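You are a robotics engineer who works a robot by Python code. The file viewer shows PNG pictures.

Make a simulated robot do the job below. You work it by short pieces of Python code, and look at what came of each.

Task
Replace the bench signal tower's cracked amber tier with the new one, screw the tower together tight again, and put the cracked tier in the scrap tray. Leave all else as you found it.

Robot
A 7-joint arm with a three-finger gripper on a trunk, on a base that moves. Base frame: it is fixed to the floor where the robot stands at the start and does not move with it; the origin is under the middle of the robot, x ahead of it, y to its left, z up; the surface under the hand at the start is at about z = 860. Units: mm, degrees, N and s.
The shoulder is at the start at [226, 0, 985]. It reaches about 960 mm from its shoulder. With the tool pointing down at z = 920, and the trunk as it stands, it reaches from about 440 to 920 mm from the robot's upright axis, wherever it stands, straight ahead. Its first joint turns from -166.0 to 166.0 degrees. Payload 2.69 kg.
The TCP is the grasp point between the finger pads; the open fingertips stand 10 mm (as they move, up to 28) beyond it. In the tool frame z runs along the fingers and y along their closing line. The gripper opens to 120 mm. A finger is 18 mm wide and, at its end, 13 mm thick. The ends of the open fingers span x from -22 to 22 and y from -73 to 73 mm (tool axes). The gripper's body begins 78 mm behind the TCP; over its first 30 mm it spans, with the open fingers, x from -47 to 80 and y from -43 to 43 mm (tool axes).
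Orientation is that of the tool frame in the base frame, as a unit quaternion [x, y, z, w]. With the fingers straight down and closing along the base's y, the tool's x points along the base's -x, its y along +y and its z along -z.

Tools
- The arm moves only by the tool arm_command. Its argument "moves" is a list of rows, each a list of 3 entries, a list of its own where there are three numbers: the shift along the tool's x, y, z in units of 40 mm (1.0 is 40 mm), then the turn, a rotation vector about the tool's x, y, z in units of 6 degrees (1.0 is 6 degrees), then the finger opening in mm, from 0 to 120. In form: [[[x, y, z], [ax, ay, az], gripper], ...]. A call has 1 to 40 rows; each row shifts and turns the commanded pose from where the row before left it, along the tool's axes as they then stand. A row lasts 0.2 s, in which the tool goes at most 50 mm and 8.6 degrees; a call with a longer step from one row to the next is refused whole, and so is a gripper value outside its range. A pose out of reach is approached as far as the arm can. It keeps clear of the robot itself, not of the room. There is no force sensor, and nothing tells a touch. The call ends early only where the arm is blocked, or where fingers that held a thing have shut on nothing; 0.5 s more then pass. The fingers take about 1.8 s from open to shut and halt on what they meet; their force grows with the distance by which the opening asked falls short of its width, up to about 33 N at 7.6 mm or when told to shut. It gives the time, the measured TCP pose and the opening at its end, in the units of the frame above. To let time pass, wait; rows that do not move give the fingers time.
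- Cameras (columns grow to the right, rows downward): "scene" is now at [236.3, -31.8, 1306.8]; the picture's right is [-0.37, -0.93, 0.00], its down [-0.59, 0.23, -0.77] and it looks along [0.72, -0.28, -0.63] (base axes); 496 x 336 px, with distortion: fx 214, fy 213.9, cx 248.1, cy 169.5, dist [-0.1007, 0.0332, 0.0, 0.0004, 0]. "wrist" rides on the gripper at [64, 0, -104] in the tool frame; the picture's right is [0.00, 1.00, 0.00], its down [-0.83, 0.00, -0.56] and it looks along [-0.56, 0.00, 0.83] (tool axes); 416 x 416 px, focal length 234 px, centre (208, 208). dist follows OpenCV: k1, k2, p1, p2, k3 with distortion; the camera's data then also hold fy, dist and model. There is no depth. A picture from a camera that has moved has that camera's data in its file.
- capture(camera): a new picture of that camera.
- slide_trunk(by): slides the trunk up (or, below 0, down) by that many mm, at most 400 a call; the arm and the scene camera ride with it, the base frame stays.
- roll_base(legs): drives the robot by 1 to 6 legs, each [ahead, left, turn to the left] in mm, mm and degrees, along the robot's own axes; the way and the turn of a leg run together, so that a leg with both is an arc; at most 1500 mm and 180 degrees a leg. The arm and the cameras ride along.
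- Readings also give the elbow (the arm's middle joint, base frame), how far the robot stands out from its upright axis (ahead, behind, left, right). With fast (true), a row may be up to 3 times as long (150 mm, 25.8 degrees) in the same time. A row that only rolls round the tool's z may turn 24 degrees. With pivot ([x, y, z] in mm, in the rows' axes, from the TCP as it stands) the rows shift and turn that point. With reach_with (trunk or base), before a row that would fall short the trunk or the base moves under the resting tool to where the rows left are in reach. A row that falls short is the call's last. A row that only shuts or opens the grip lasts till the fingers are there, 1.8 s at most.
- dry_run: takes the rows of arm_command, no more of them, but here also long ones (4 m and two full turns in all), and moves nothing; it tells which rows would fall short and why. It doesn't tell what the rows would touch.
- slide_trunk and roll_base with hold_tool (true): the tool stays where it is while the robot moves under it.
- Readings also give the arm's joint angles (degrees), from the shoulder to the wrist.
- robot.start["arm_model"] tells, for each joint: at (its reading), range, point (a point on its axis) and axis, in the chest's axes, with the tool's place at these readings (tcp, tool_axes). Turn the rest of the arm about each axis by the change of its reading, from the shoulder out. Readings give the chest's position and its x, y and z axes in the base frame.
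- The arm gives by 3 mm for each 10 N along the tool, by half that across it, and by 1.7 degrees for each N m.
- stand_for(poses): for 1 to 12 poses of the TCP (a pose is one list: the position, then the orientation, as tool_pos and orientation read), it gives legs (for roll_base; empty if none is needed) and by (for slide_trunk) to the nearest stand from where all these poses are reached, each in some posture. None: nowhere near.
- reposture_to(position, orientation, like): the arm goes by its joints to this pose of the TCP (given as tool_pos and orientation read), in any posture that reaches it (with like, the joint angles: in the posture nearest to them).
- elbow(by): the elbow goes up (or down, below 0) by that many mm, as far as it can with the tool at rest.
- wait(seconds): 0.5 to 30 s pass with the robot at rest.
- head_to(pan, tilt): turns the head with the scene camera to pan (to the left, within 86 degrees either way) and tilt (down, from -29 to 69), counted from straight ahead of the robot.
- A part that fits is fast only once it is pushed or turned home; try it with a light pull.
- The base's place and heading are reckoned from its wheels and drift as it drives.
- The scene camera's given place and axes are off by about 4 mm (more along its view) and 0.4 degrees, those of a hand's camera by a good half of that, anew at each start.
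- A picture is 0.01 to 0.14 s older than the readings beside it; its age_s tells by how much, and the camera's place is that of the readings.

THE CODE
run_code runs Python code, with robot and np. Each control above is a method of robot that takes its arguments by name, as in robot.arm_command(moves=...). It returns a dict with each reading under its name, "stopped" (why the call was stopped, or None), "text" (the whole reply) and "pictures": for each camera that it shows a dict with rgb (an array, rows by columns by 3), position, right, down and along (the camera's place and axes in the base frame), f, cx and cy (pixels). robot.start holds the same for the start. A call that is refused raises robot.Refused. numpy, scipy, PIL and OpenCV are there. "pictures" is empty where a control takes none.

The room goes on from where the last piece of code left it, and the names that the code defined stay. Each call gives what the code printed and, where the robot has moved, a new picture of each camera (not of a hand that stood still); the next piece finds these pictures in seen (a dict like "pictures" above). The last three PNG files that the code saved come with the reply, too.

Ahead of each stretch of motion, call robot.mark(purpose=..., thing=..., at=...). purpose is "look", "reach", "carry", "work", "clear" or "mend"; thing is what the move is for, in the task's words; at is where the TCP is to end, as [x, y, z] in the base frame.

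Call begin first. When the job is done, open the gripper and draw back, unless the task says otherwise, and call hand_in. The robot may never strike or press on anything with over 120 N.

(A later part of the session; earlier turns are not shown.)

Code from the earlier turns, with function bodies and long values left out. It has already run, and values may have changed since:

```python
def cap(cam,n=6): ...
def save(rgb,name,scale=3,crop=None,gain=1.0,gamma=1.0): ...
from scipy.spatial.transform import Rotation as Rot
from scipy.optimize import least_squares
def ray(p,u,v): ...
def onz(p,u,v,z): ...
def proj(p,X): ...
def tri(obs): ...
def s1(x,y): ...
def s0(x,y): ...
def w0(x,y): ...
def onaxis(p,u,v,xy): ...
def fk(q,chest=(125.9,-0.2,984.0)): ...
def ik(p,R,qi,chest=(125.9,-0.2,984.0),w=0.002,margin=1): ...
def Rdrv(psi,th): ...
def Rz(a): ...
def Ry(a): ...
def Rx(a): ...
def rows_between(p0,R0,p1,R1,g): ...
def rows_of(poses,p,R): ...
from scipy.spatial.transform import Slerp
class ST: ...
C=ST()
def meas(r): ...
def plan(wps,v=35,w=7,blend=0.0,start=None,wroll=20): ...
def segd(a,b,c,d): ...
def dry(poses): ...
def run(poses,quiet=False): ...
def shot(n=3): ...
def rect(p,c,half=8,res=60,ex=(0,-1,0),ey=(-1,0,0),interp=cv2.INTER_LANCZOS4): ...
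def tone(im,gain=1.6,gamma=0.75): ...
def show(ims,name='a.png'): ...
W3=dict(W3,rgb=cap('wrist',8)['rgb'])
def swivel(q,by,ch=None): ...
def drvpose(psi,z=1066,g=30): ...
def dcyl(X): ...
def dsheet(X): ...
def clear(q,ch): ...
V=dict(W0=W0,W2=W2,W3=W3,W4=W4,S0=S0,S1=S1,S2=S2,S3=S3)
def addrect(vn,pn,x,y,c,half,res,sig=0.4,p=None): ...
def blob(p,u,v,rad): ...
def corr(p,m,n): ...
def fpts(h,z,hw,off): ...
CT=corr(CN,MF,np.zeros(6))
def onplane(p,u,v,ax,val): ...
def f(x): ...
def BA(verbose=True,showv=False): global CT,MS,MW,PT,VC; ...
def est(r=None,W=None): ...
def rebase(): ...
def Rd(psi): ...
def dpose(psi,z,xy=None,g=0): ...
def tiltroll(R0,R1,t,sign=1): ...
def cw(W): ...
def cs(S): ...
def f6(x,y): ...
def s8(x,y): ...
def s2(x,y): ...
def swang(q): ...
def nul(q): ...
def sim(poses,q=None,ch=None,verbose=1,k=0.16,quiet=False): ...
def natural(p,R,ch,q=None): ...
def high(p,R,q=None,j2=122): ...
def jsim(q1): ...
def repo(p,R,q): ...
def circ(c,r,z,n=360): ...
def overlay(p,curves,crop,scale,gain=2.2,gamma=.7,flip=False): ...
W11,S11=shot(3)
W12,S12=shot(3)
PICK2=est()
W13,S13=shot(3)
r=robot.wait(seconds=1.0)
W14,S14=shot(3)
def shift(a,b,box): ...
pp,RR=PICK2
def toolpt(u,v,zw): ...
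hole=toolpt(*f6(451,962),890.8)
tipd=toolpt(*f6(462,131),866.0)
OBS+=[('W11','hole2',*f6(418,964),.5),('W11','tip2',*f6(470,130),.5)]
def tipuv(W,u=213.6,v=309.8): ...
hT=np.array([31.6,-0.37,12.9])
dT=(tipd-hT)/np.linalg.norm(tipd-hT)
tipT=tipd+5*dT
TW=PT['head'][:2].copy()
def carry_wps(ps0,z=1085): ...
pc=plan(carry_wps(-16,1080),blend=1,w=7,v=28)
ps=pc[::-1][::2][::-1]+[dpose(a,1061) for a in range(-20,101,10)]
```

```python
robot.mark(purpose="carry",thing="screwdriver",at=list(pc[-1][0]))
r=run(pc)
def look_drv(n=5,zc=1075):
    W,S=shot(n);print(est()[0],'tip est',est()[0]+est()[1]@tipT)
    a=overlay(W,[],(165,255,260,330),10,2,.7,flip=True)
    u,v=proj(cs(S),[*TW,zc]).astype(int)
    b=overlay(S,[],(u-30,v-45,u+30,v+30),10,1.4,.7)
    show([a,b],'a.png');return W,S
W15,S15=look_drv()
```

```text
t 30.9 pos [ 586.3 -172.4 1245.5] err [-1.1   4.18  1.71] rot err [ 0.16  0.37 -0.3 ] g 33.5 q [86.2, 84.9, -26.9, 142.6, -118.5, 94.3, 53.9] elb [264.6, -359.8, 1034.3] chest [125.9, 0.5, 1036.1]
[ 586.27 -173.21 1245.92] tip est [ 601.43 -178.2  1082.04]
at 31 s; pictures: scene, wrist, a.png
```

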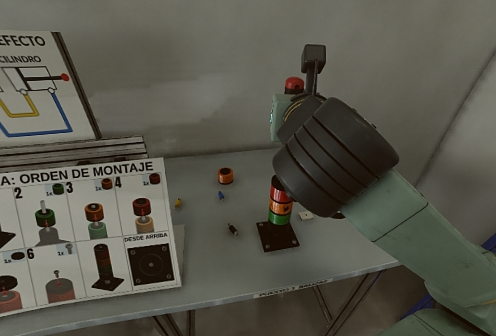

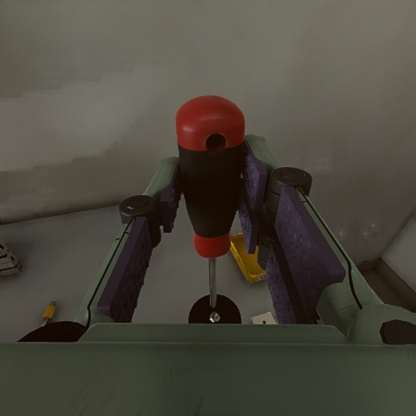

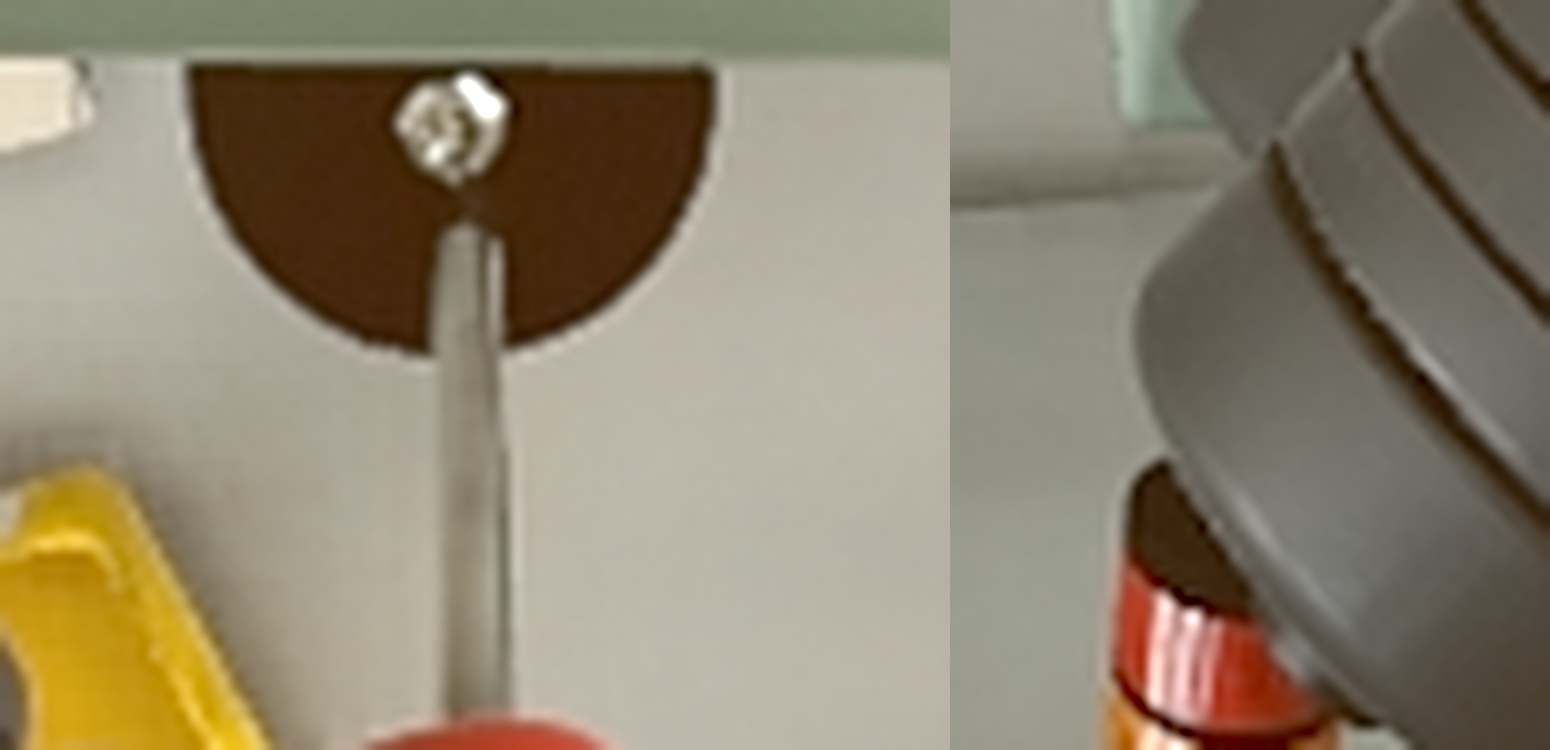

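```python
from scipy.ndimage import map_coordinates
def samp(g,uv): return map_coordinates(g,[uv[:,1]-.5,uv[:,0]-.5],order=1,mode='nearest')
def edgepts(p,c,r,z,angs,span=3.5,mincon=8):
    """points on the plane z where a dark disc ends"""
    g=p['rgb'][...,1].astype(float);out=[];s=np.linspace(-span,span,71)
    for a in np.radians(angs):
        X=np.c_[c[0]+(r+s)*np.cos(a),c[1]+(r+s)*np.sin(a),np.full(len(s),z)];I=samp(g,proj(p,X))
        lo,hi=np.median(I[:10]),np.median(I[-10:])
        if hi-lo<mincon: continue
        k=np.argmax(I>(lo+hi)/2)
        if k>0: t=((lo+hi)/2-I[k-1])/(I[k]-I[k-1]);out.append(X[k-1]+t*(X[k]-X[k-1]))
    return np.array(out)
def fitcirc(X,r=None):
    s=least_squares(lambda x:np.linalg.norm(X[:,:2]-x[:2],axis=1)-(r or x[2]),[*TW,29] if np.linalg.norm(X[:,:2].mean(0)-TW)<40 else [*X[:,:2].mean(0),29],loss='cauchy',f_scale=.2);return s.x,np.median(np.abs(s.fun)),len(X)
for z in (1058,1060,1062):
    print(z,fitcirc(edgepts(cw(W15),TW,29,z,np.r_[-110:-28:2,-2:80:2])),fitcirc(edgepts(VC['W3'],TW,29,z,np.r_[-135:35:2])))
w=cw(W15)
a=overlay(w,[circ(TW,29,1060,90),circ(TW,5,1060,30),PT['head']],(180,285,250,328),14,1.6,.8,flip=True)
b=tone(rect(w,PT['head'],8,602/16),1.6,1)
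show([a,b])
print(proj(CT,tipT),proj(w,PT['head']))
```

```text
1058 (array([ 604.93, -181.87,   28.95]), np.float64(0.06228371656477805), 82) (array([ 603.89, -182.09,   29.16]), np.float64(0.0443630441321865), 85)
1060 (array([ 604.11, -181.62,   28.71]), np.float64(0.06589021038667653), 82) (array([ 603.23, -181.17,   28.81]), np.float64(0.045489171240873816), 85)
1062 (array([ 603.27, -181.37,   28.47]), np.float64(0.052906156972754914), 82) (array([ 602.56, -180.24,   28.48]), np.float64(0.04898313390074982), 84)
[213.66 312.08] [214.84 317.92]
at 31 s; pictures: a.png
```

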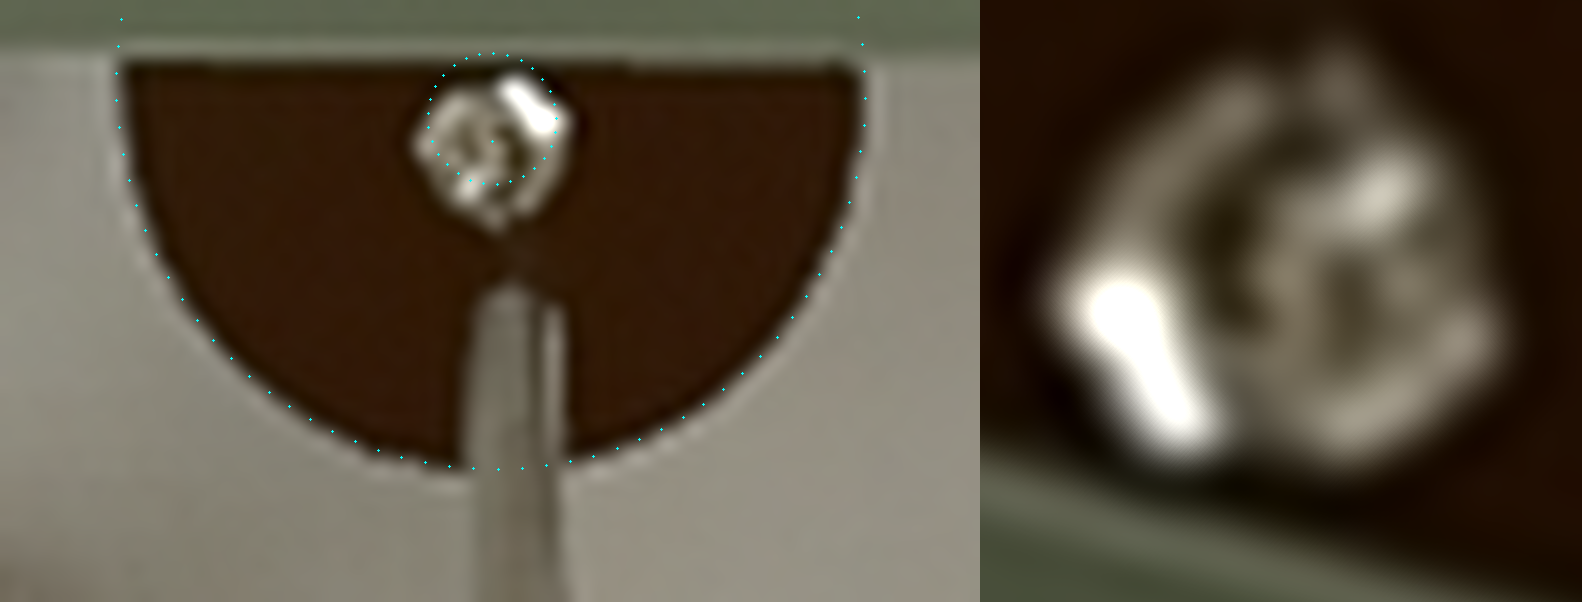

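```python
def toolpose(W):
    w=cw(W);Rc=np.c_[w['right'],w['down'],w['along']];Rt=np.c_[CT['right'],CT['down'],CT['along']]
    R=Rc@Rt.T;return w['position']-R@CT['position'],R
def psi_of(R): return np.degrees(np.arctan2(R[1,2],R[0,2]))
ZCAP=1059.5
def drv_state(W):
    p,R=toolpose(W);ps=psi_of(R);tip=p+R@tipT
    c,e,n=fitcirc(edgepts(cw(W),TW,29,ZCAP,ps+np.r_[-92:-12:2,14:94:2],span=5,mincon=10))
    print('psi %.1f'%ps,'tip',tip,'cap',c,'n',n,'fit %.2f'%e,'tip-axis',tip[:2]-c[:2],'tilt',np.degrees((R@dT)[:2]))
    return tip,c,R
tip,c,R=drv_state(W15)
rebase()
def tipmove(d,psi=None,n=2,R=None):
    t0=C.p+C.R@tipT;R1=R if R is not None else (C.R if psi is None else Rd(psi));sl=Slerp([0,1],Rot.from_matrix([C.R,R1]))
    return [(t0+np.array(d)*u-sl(u).as_matrix()@tipT,sl(u).as_matrix(),0) for u in np.linspace(0,1,n+1)[1:]]
ps=tipmove(np.r_[c[:2],1066.5]-tip,-12,3)
robot.mark(purpose="work",thing="tower's top screw (loosen with screwdriver)",at=list(dpose(85,1060)[0]))
r=run(ps)
def look_drv(n=5,name='a.png'):
    W,S=shot(n);st=drv_state(W)
    a=overlay(W,[],(178,275,248,328),14,1.8,.75,flip=True)
    u,v=proj(cs(S),[*TW,1070]).astype(int)
    b=overlay(S,[],(u-22,v-30,u+22,v+23),14,1.4,.7)
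    show([a,b],name);return W,S,st
W16,S16,st=look_drv()
```

```text
psi -16.1 tip [ 601.6  -179.63 1082.62] cap [ 604.32 -181.69   28.75] n 80 fit 0.07 tip-axis [-2.72  2.06] tilt [-0.28 -0.17]
t 31.9 pos [ 589.  -176.4 1231.2] err [1.25 0.1  1.49] rot err [-0.06 -0.18 -0.11] g 33.5 q [87.0, 79.3, -27.2, 143.6, -117.5, 90.1, 49.0] elb [258.6, -360.0, 997.4] chest [125.8, 0.4, 1036.2]
psi -11.9 tip [ 606.17 -180.74 1067.1 ] cap [ 604.51 -180.42   28.68] n 80 fit 0.05 tip-axis [ 1.66 -0.32] tilt [ 0.07 -0.25]
at 32 s; pictures: scene, wrist, a.png
```

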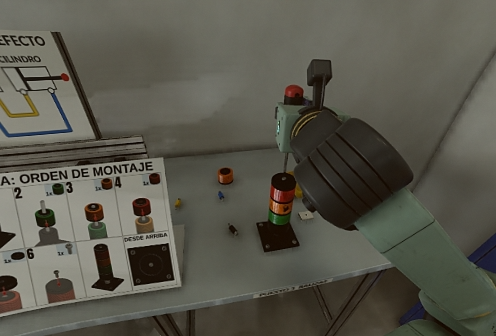

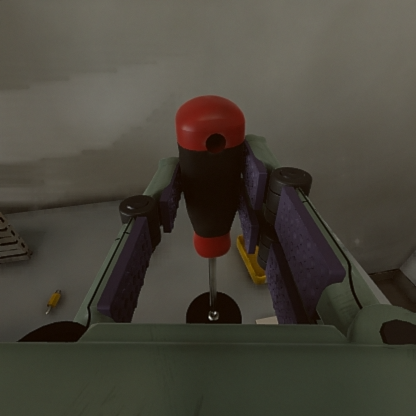

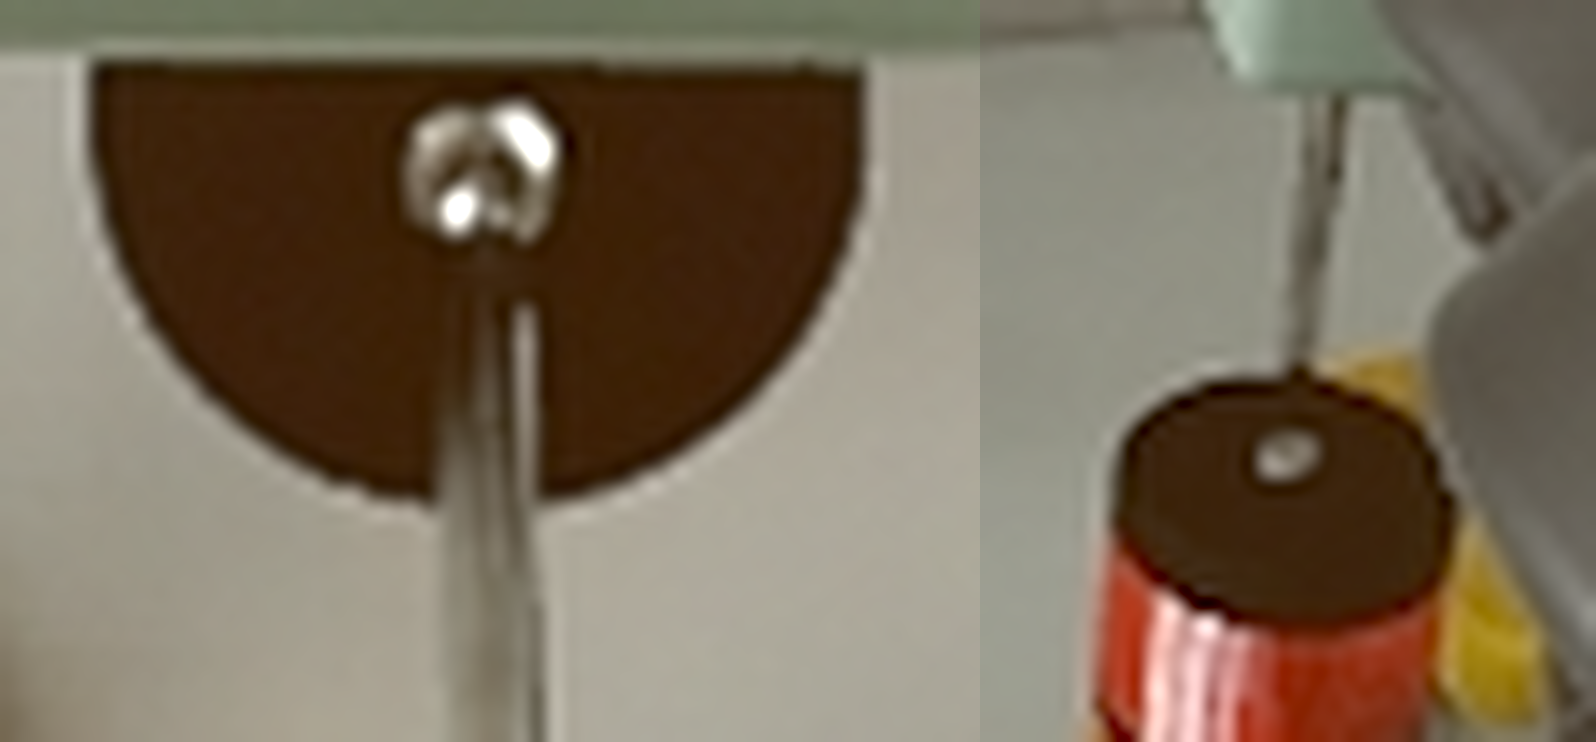

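```python
r=run(tipmove([-1.4,0.3,-6.0],-11,2))
W17,S17,st=look_drv()
```

```text
t 32.8 pos [ 585.  -177.5 1226.4] err [-1.29 -1.02  2.69] rot err [-0.02 -0.28 -0.3 ] g 33.5 q [87.5, 77.6, -27.0, 144.3, -117.0, 89.2, 47.8] elb [257.7, -358.1, 989.0] chest [125.5, 0.6, 1036.4]
psi -11.0 tip [ 604.26 -181.22 1062.18] cap [ 604.14 -180.57   28.64] n 80 fit 0.06 tip-axis [ 0.11 -0.65] tilt [ 0.27 -0.26]
at 33 s; pictures: scene, wrist, a.png
```

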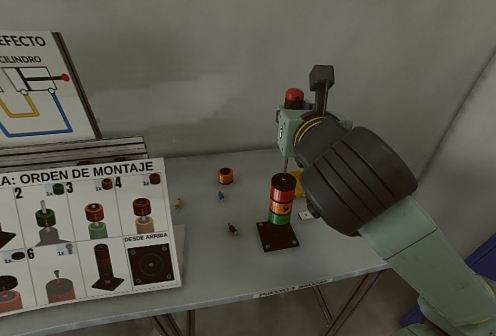

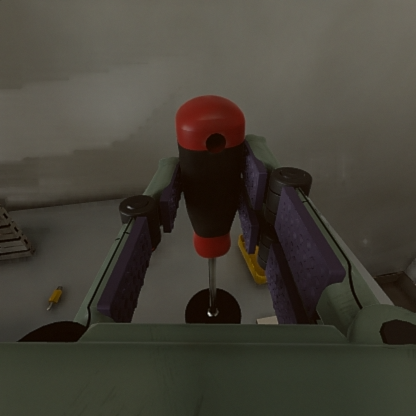

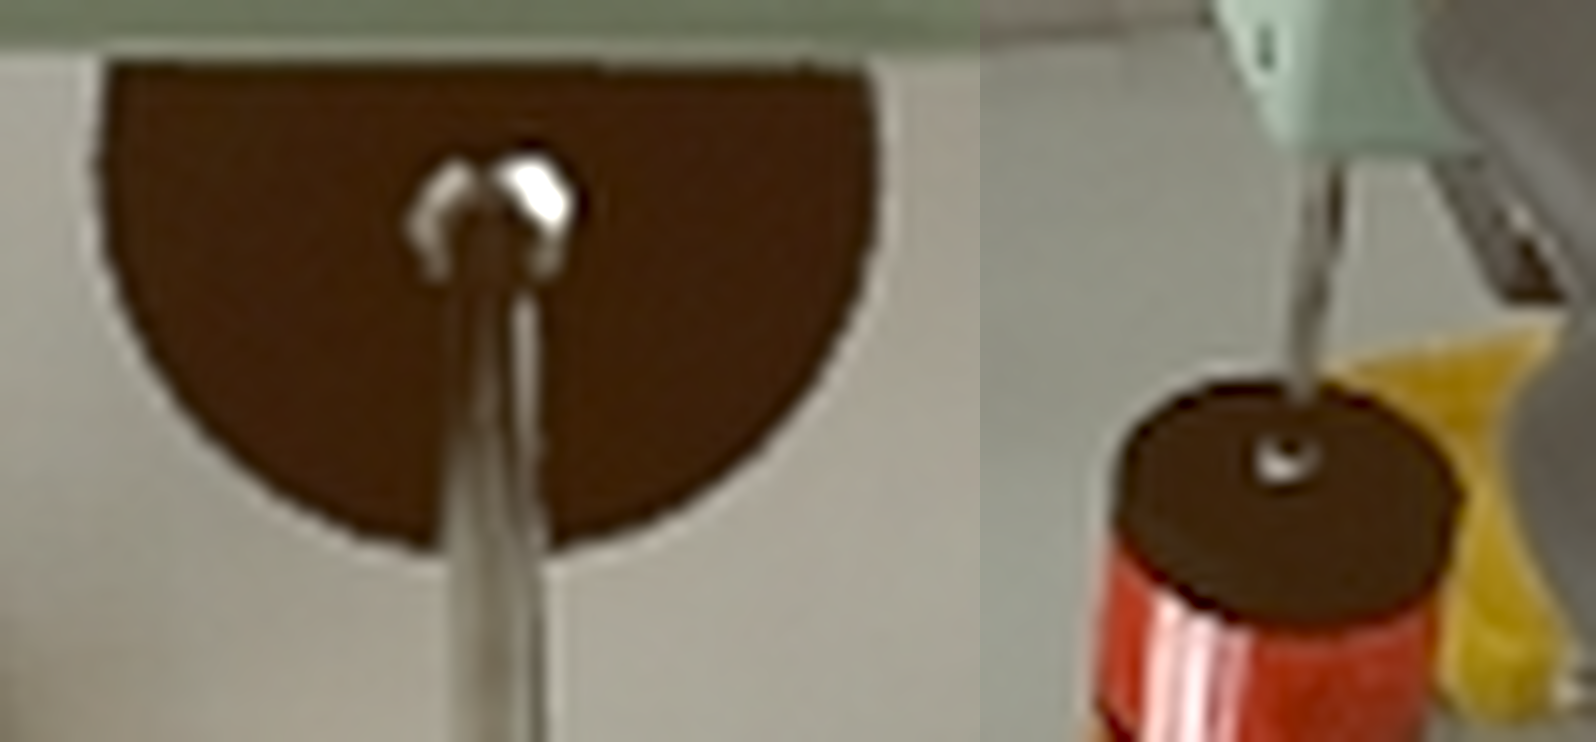

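```python
r=run(tipmove([0,0.4,-3.0],-7,2))
W18,S18,st=look_drv()
print(shift(W15,W18,(185,228,240,262)),shift(W15,W18,(170,90,255,160)))
```

```text
t 33.6 pos [ 585.  -176.4 1225.6] err [-1.08  0.84  4.89] rot err [-0.1  -0.66 -0.23] g 33.5 q [87.7, 74.9, -25.8, 143.3, -113.8, 86.2, 43.3] elb [256.6, -352.1, 969.5] chest [125.3, 0.6, 1036.3]
psi -7.1 tip [ 603.35 -180.56 1061.88] cap [ 602.77 -180.06   28.65] n 80 fit 0.06 tip-axis [ 0.58 -0.5 ] tilt [ 0.53 -0.35]
[ 0.12 -0.53] [0.39 0.29]
at 34 s; pictures: scene, wrist, a.png
```

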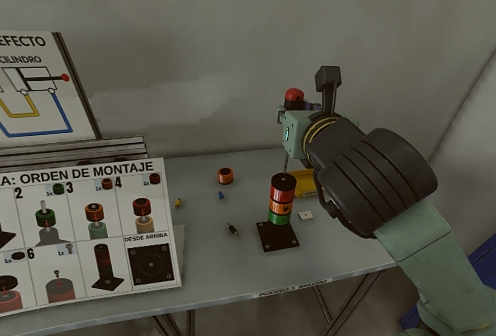

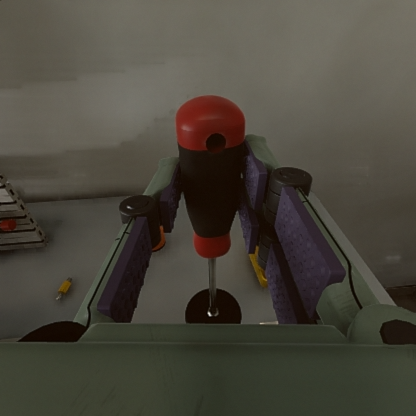

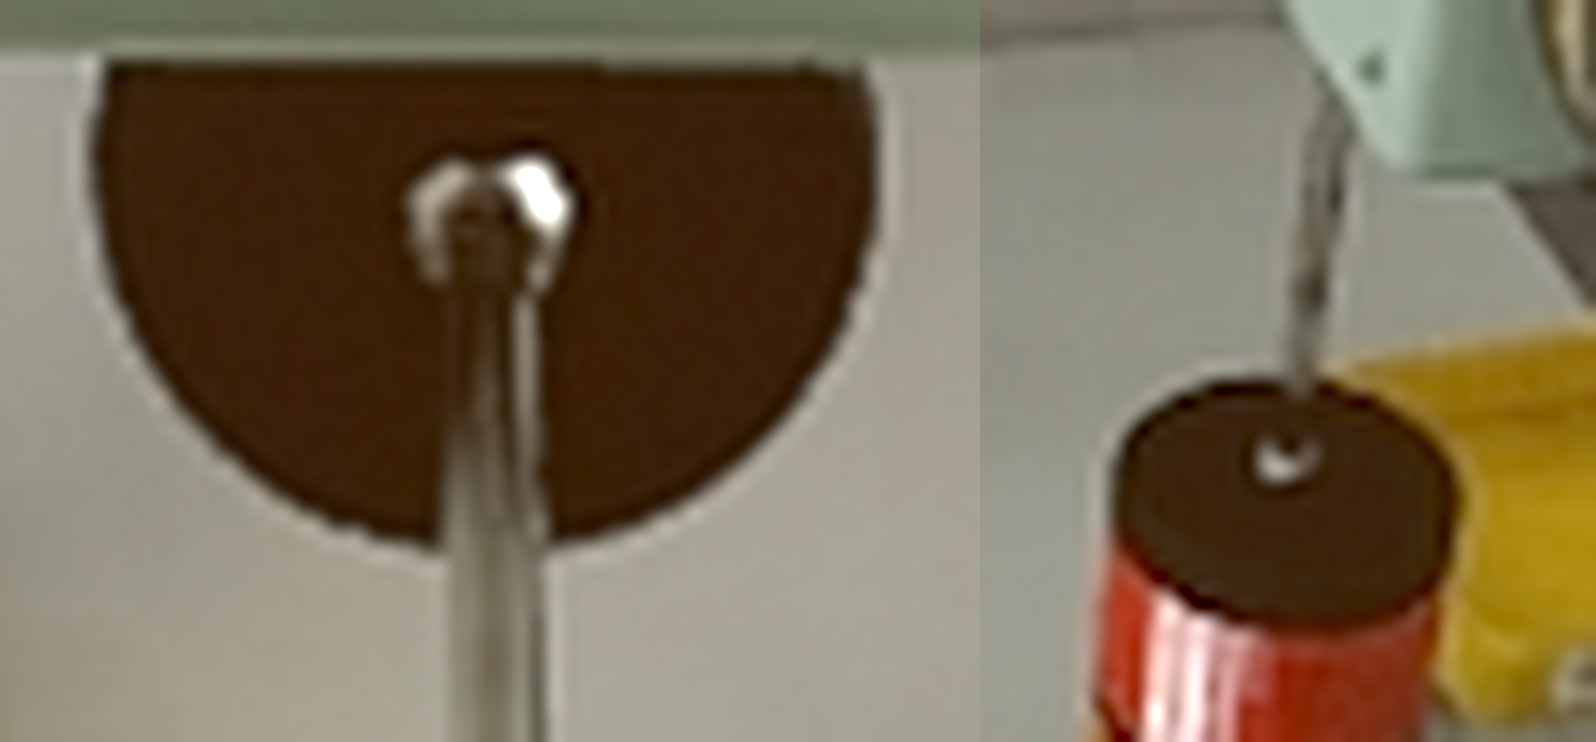

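```python
def swing(da,d=(0,0,0),w=5):
    n=int(np.ceil(abs(da)/w));t0=C.p+C.R@tipT;ax=-(C.R@dT);out=[]
    for u in np.linspace(0,1,n+1)[1:]:
        R=Rot.from_rotvec(ax*np.radians(da*u)).as_matrix()@C.R;out.append((t0+np.array(d)*u-R@tipT,R,0))
    return out
def holeuv(W,box=(195,125,240,156)):
    I=W['rgb'][box[1]:box[3],box[0]:box[2]];return I
r=run(swing(20,w=4))
W19,S19,st=look_drv()
print(shift(W15,W19,(185,228,240,262)),shift(W15,W19,(170,90,255,160)))
save(np.hstack([W['rgb'][::-1,::-1][140:330,150:265] for W in (W15,W19)]),'b.png',5,None,2.5,0.7)
```

```text
t 34.9 pos [ 583.  -184.3 1226.6] err [-3.3  -1.22  5.89] rot err [-0.   -0.94 -0.72] g 33.1 q [86.3, 66.1, -21.2, 134.1, -94.3, 77.8, 20.3] elb [259.2, -340.1, 918.7] chest [125.2, -0.2, 1035.9]
psi 12.6 tip [ 603.4  -181.65 1061.74] cap [ 602.52 -181.34   28.61] n 80 fit 0.05 tip-axis [ 0.88 -0.31] tilt [ 0.93 -0.28]
[-2.62 -2.53] [1.07 1.05]
at 35 s; pictures: scene, wrist, a.png, b.png
```

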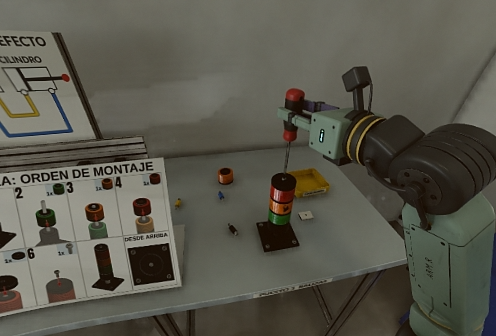

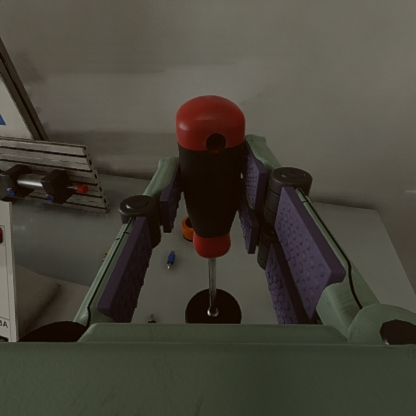

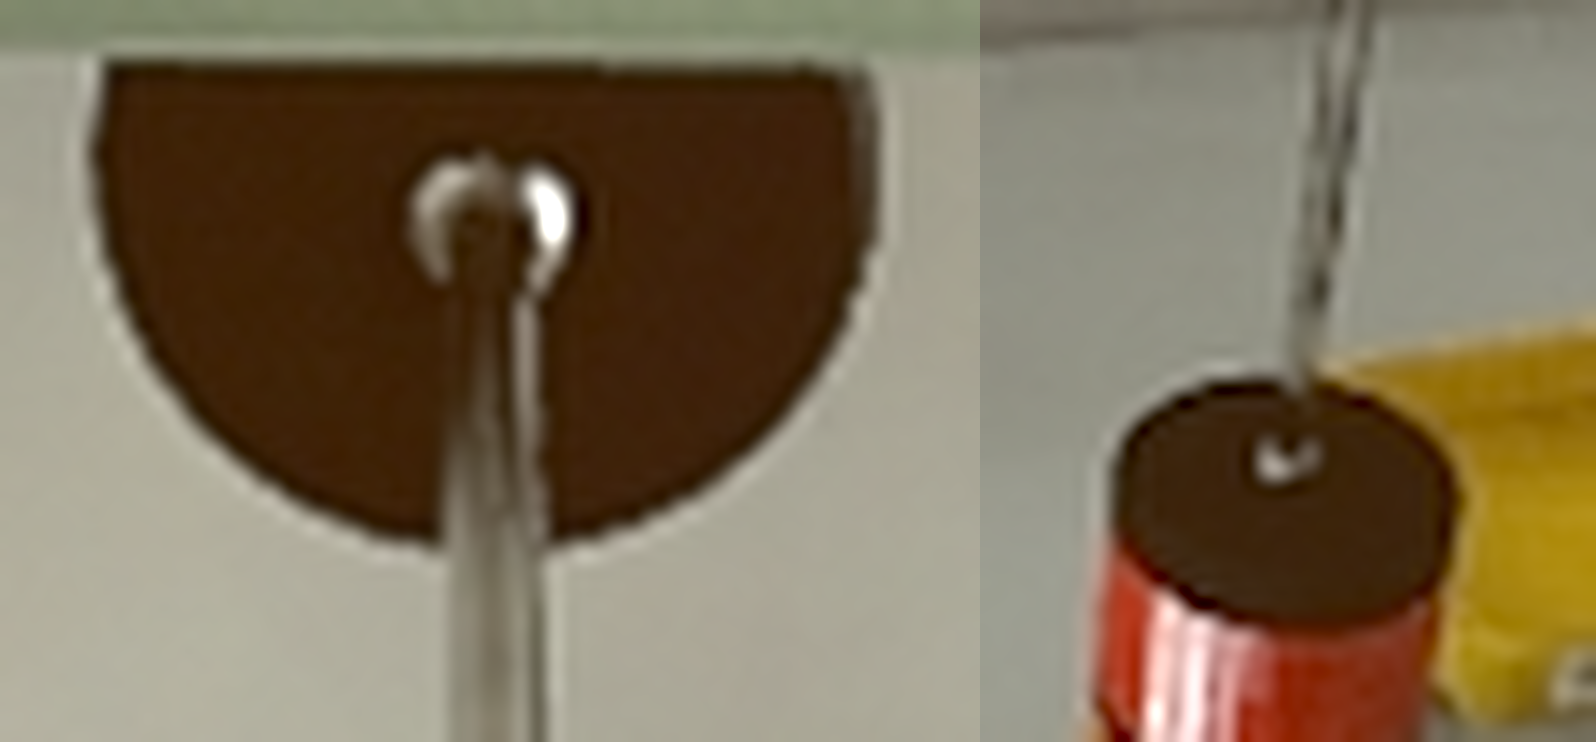

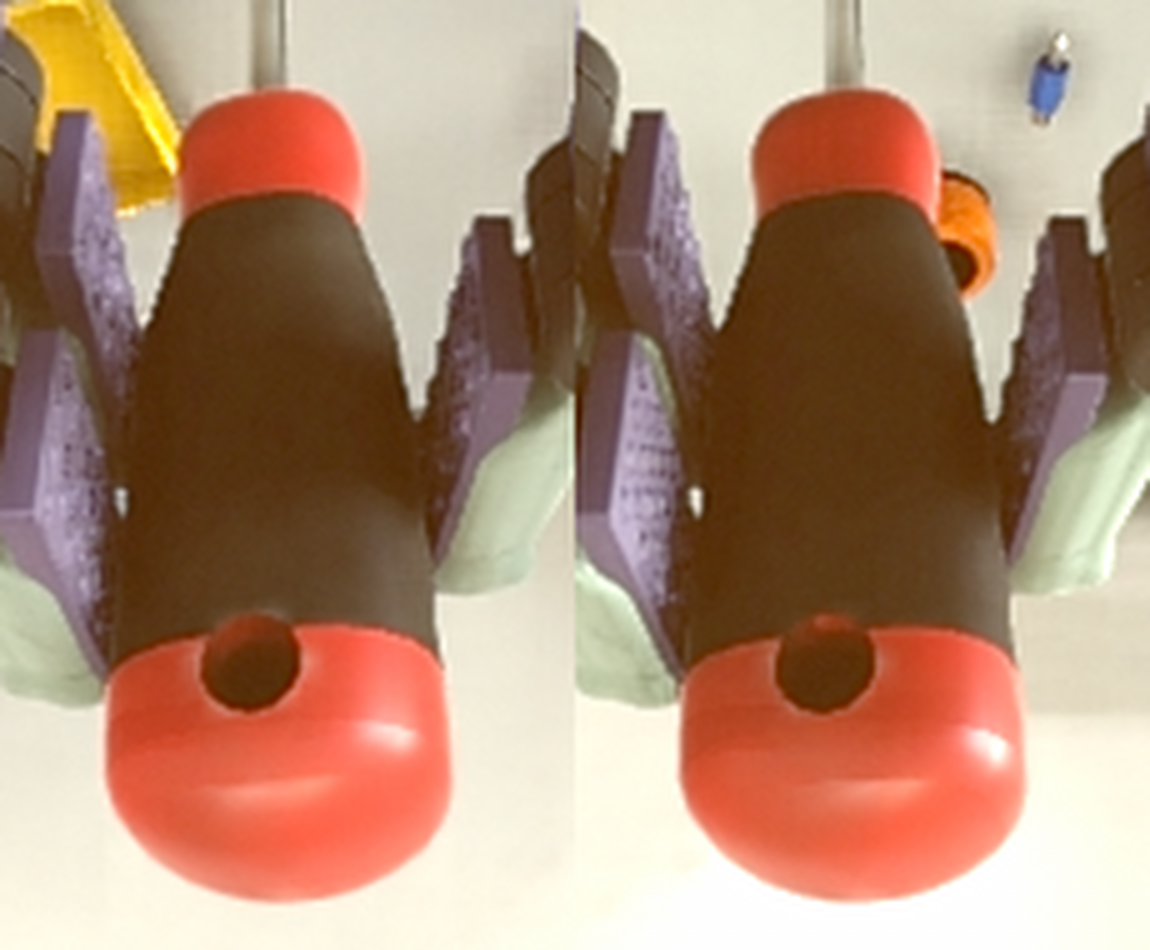

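```python
def dtable(X): return np.hypot(np.maximum(455-X[:,0],0),np.maximum(X[:,2]-861,0))
def clear(q,ch):
    p,R,J,A=fk(q,ch);s=np.linspace(0,1,20)[:,None]
    parts=[(J[1]+A[2]*360*s,60),(J[3][None],80),(J[5]-A[4]*360*s,55),(J[5][None],65),(J[5]+R[:,2]*150*s,52),((p+R@[64,0,-110])[None],35)]
    clear.t=min(dtable(X).min()-r for X,r in parts)
    return min(dcyl(X).min()-r for X,r in parts),min(min(dsheet(X).min()-r for X,r in parts),clear.t)
ps=swing(80,w=5);q=sim(ps,verbose=2,k=.12);q=sim(ps,verbose=2,k=.25);print(dry(ps))
save(S19['rgb'],'a.png',8,(250,70,350,215),1.4,.7)
s=cs(S19);p,R=toolpose(W19)
show(overlay(s,[p+(R@(tipT-dT*np.linspace(0,204,35)[:,None]).T).T,circ(TW,29,ZCAP,40)],(250,70,350,215),8,1.4),'a.png')
```

```text
0 [ 587. -185. 1221.] [ 85.  65. -21. 131. -89.  78.  14.] e0.0 elb [ 268. -337.  911.] tow 131 sheet 113
2 [ 588. -187. 1221.] [ 82.  63. -19. 124. -79.  80.   4.] e0.0 elb [ 283. -332.  905.] tow 131 sheet 98
4 [ 589. -190. 1221.] [ 79.  64. -18. 117. -71.  82.  -5.] e0.0 elb [ 298. -330.  905.] tow 130 sheet 83
6 [ 591. -192. 1221.] [ 76.  65. -18. 109. -63.  86. -12.] e0.0 elb [ 316. -327.  911.] tow 130 sheet 68
8 [ 594. -194. 1221.] [ 73.  66. -17. 102. -56.  91. -19.] e0.0 elb [ 337. -325.  921.] tow 130 sheet 53
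10 [ 596. -195. 1221.] [ 69.  68. -17.  94. -50.  97. -24.] e0.0 elb [ 359. -321.  935.] tow 130 sheet 41
12 [ 599. -196. 1221.] [ 65.  71. -17.  86. -45. 104. -27.] e0.0 elb [ 384. -314.  950.] tow 130 sheet 34
14 [ 602. -196. 1221.] [ 60.  74. -17.  77. -40. 111. -30.] e0.0 elb [ 409. -304.  967.] tow 121 sheet 35
15 [ 603. -196. 1221.] [ 58.  75. -17.  74. -38. 115. -31.] e0.0 elb [ 422. -298.  976.] tow 107 sheet 34
   min clear [106.59  33.81] max err 0.0
0 [ 587. -185. 1221.] [ 85.  65. -20. 131. -89.  78.  14.] e0.0 elb [ 269. -337.  911.] tow 131 sheet 112
2 [ 588. -187. 1221.] [ 82.  63. -19. 124. -79.  79.   4.] e0.0 elb [ 282. -332.  905.] tow 131 sheet 98
4 [ 589. -190. 1221.] [ 80.  64. -19. 117. -70.  82.  -5.] e0.0 elb [ 296. -330.  906.] tow 130 sheet 85
6 [ 591. -192. 1221.] [ 77.  65. -18. 109. -62.  86. -13.] e0.0 elb [ 313. -329.  913.] tow 130 sheet 71
8 [ 594. -194. 1221.] [ 73.  66. -18. 102. -55.  91. -19.] e0.0 elb [ 334. -326.  922.] tow 130 sheet 56
10 [ 596. -195. 1221.] [ 69.  68. -18.  94. -50.  97. -24.] e0.0 elb [ 358. -321.  935.] tow 130 sheet 42
12 [ 599. -196. 1221.] [ 65.  71. -17.  86. -45. 104. -27.] e0.0 elb [ 384. -313.  950.] tow 130 sheet 33
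14 [ 602. -196. 1221.] [ 60.  73. -16.  77. -40. 111. -30.] e0.0 elb [ 411. -302.  966.] tow 118 sheet 32
15 [ 603. -196. 1221.] [ 58.  75. -16.  74. -38. 115. -31.] e0.0 elb [ 424. -297.  975.] tow 105 sheet 33
   min clear [104.61  32.24] max err 0.0
every row is in reach
at 35 s; pictures: scene, wrist, a.png
```

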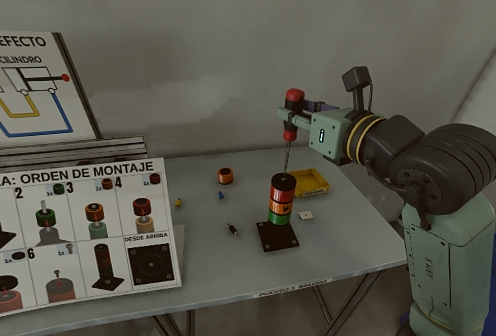

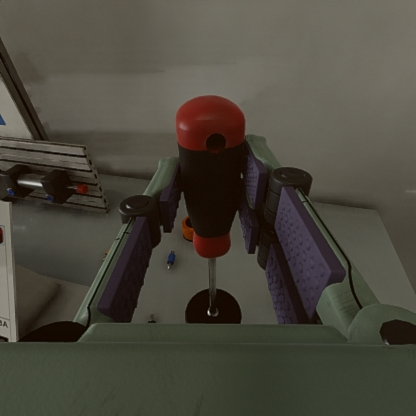

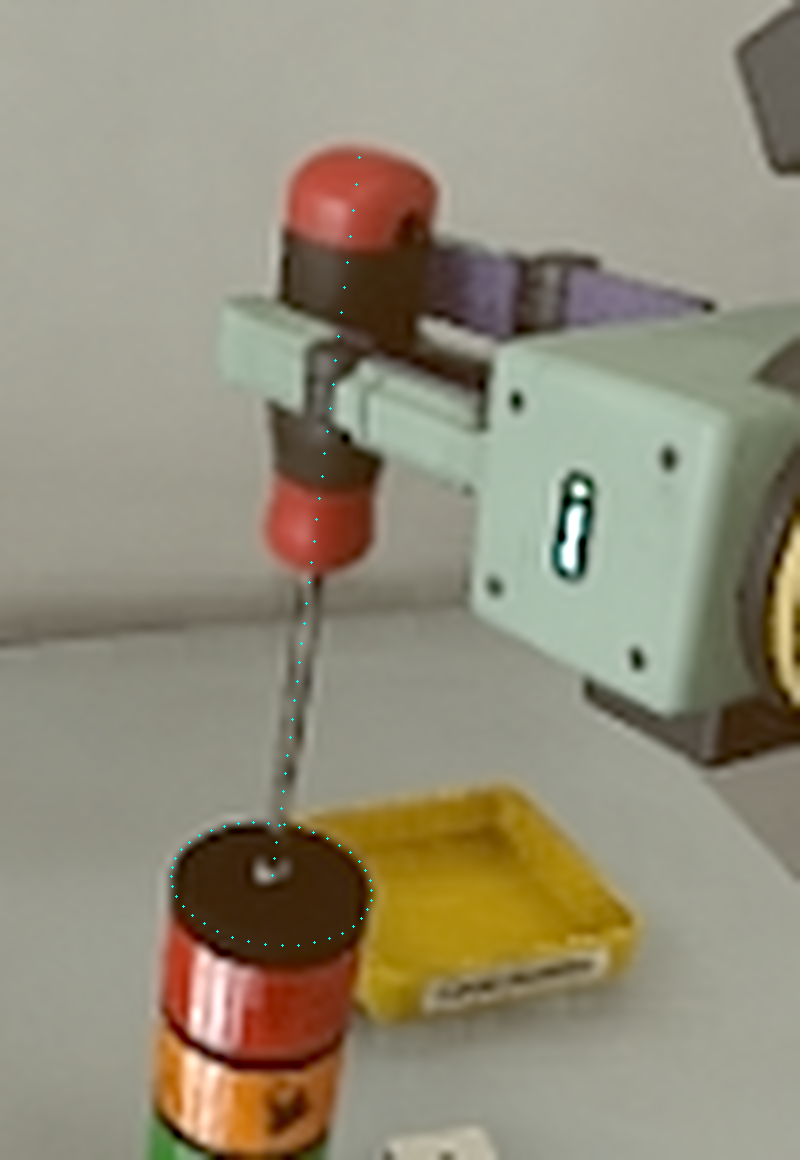

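```python
r=run(swing(36,w=5))
W20,S20,st=look_drv();print('cmd tip',C.p+C.R@tipT)
save(np.hstack([W['rgb'][::-1,::-1][140:330,150:265] for W in (W15,W20)]),'b.png',4,None,2.5,0.7)
```

```text
t 37.1 pos [ 589.4 -193.4 1226.3] err [-2.11 -1.32  5.59] rot err [ 0.36 -0.86 -0.18] g 33.1 q [76.0, 64.9, -17.1, 108.4, -61.9, 86.3, -13.1] elb [320.5, -328.4, 913.8] chest [125.3, -0.2, 1035.8]
psi 48.9 tip [ 604.96 -180.97 1062.89] cap [ 604.37 -180.72   28.75] n 69 fit 0.06 tip-axis [ 0.58 -0.25] tilt [1.08 0.21]
cmd tip [ 602.75 -179.56 1056.92]
at 37 s; pictures: scene, wrist, a.png, b.png
```

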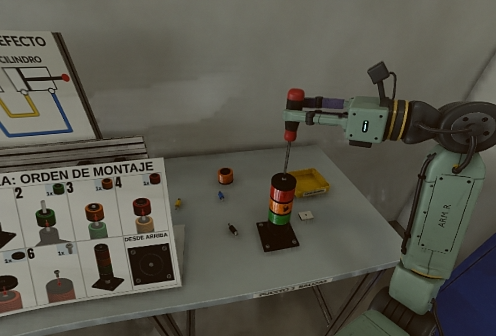

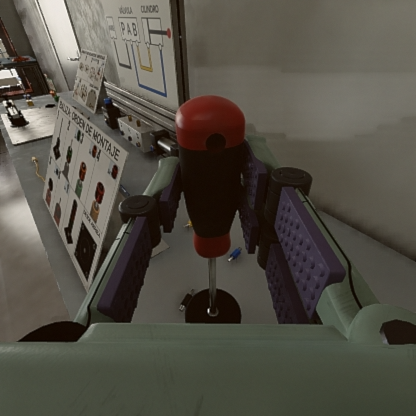

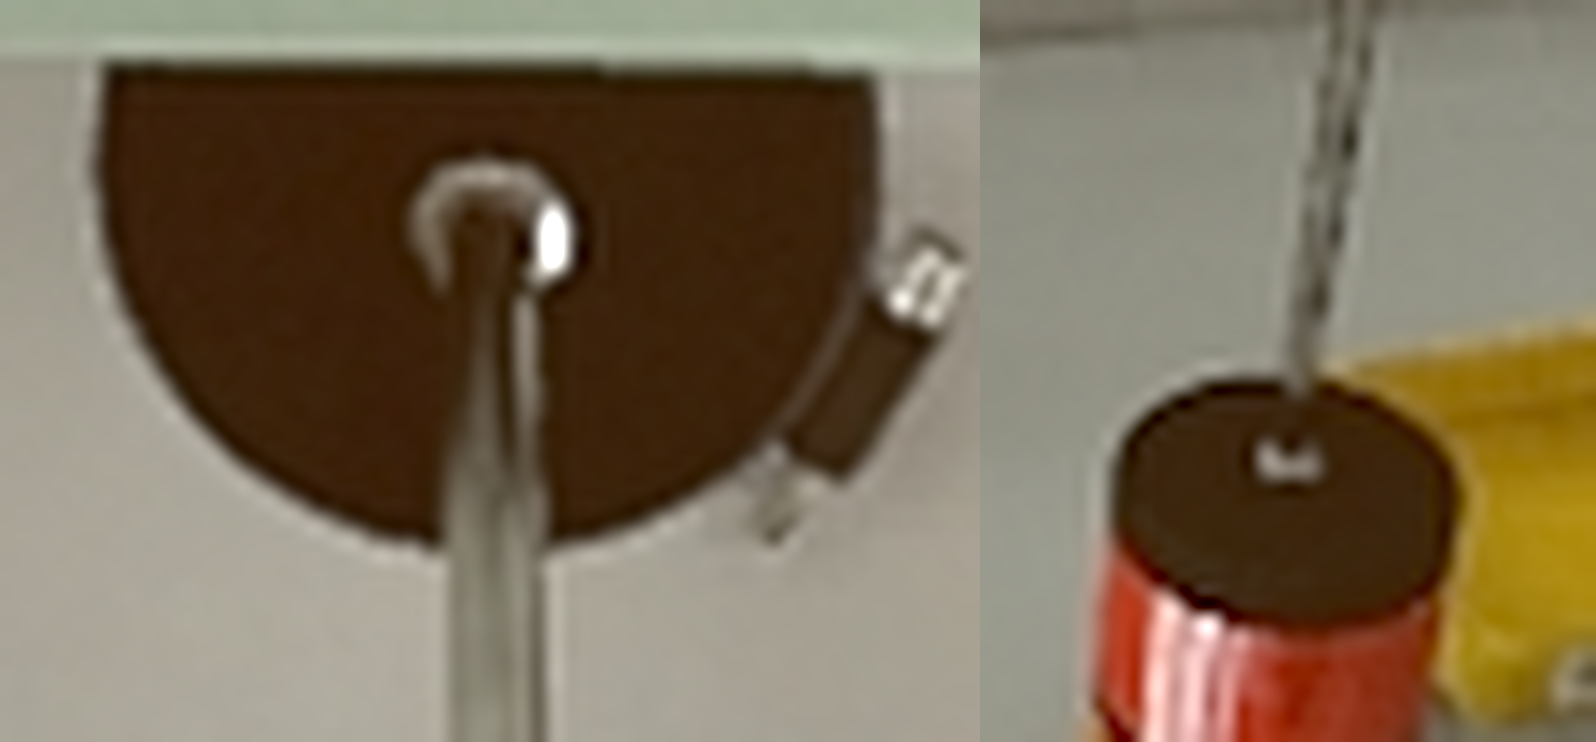

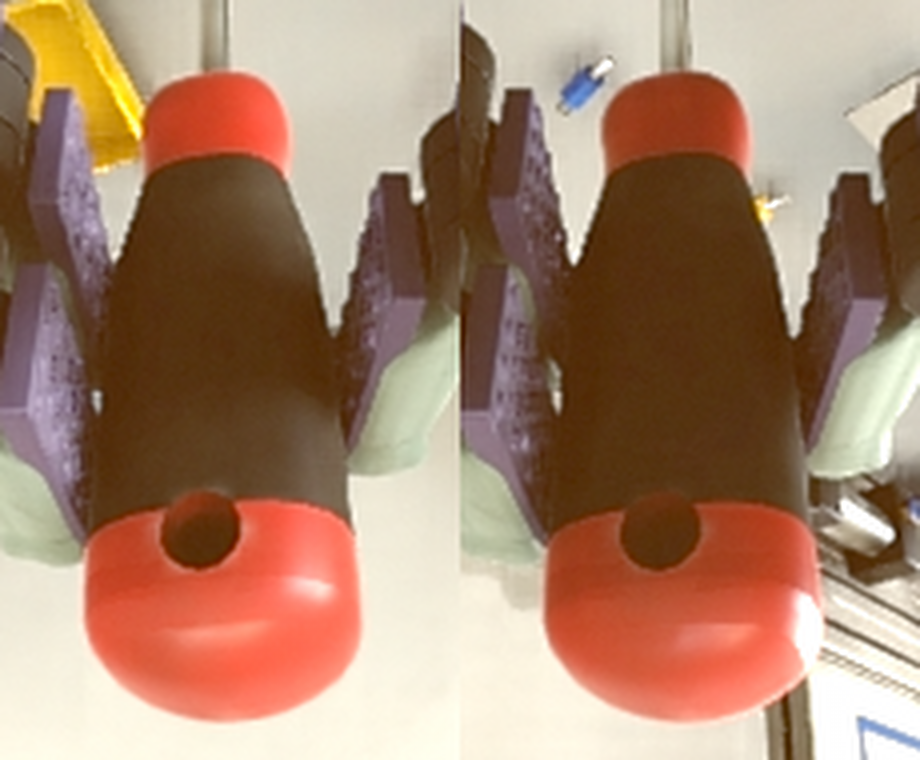

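```python
r=run(swing(38,(0.5,-0.4,0.5),w=5.5))
W21,S21,st=look_drv(name='a.png');print('cmd tip',C.p+C.R@tipT)
r=run(tipmove([0,0,17],None,2)+[])
W22,S22,st=look_drv(8,name='b.png');print('cmd tip',C.p+C.R@tipT)
def headview(W,c,z=1063.3): return tone(rect(cw(W),[c[0],c[1],z],8,30),1.6,.9)
show([headview(W3,[603.2,-181.2]),headview(W15,[604.3,-181.7]),headview(W16,[604.5,-180.4]),headview(W22,st[1])],'c.png')
```

```text
t 38.8 pos [ 600.7 -198.4 1226.4] err [-1.41 -1.66  5.19] rot err [ 0.34 -0.57 -0.09] g 33.1 q [63.7, 74.8, -20.7, 77.8, -37.5, 108.4, -32.5] elb [392.2, -314.4, 972.4] chest [125.2, -0.2, 1035.7]
psi 86.8 tip [ 604.72 -180.02 1062.38] cap [ 603.95 -180.8    28.66] n 80 fit 0.07 tip-axis [0.76 0.78] tilt [0.84 0.32]
cmd tip [ 603.25 -179.96 1057.42]
t 39.7 pos [ 602.9 -196.9 1238. ] err [ 0.79 -0.16 -0.21] rot err [ 0.01  0.01 -0.12] g 33.1 q [63.4, 76.8, -20.6, 76.3, -37.2, 108.6, -31.6] elb [397.5, -313.8, 984.9] chest [126.9, -0.4, 1035.8]
psi 86.9 tip [ 604.76 -180.39 1073.61] cap [ 604.22 -180.5    28.7 ] n 73 fit 0.09 tip-axis [0.54 0.11] tilt [ 0.28 -0.3 ]
cmd tip [ 603.25 -179.96 1074.42]
at 40 s; pictures: scene, wrist, a.png, b.png, c.png
```

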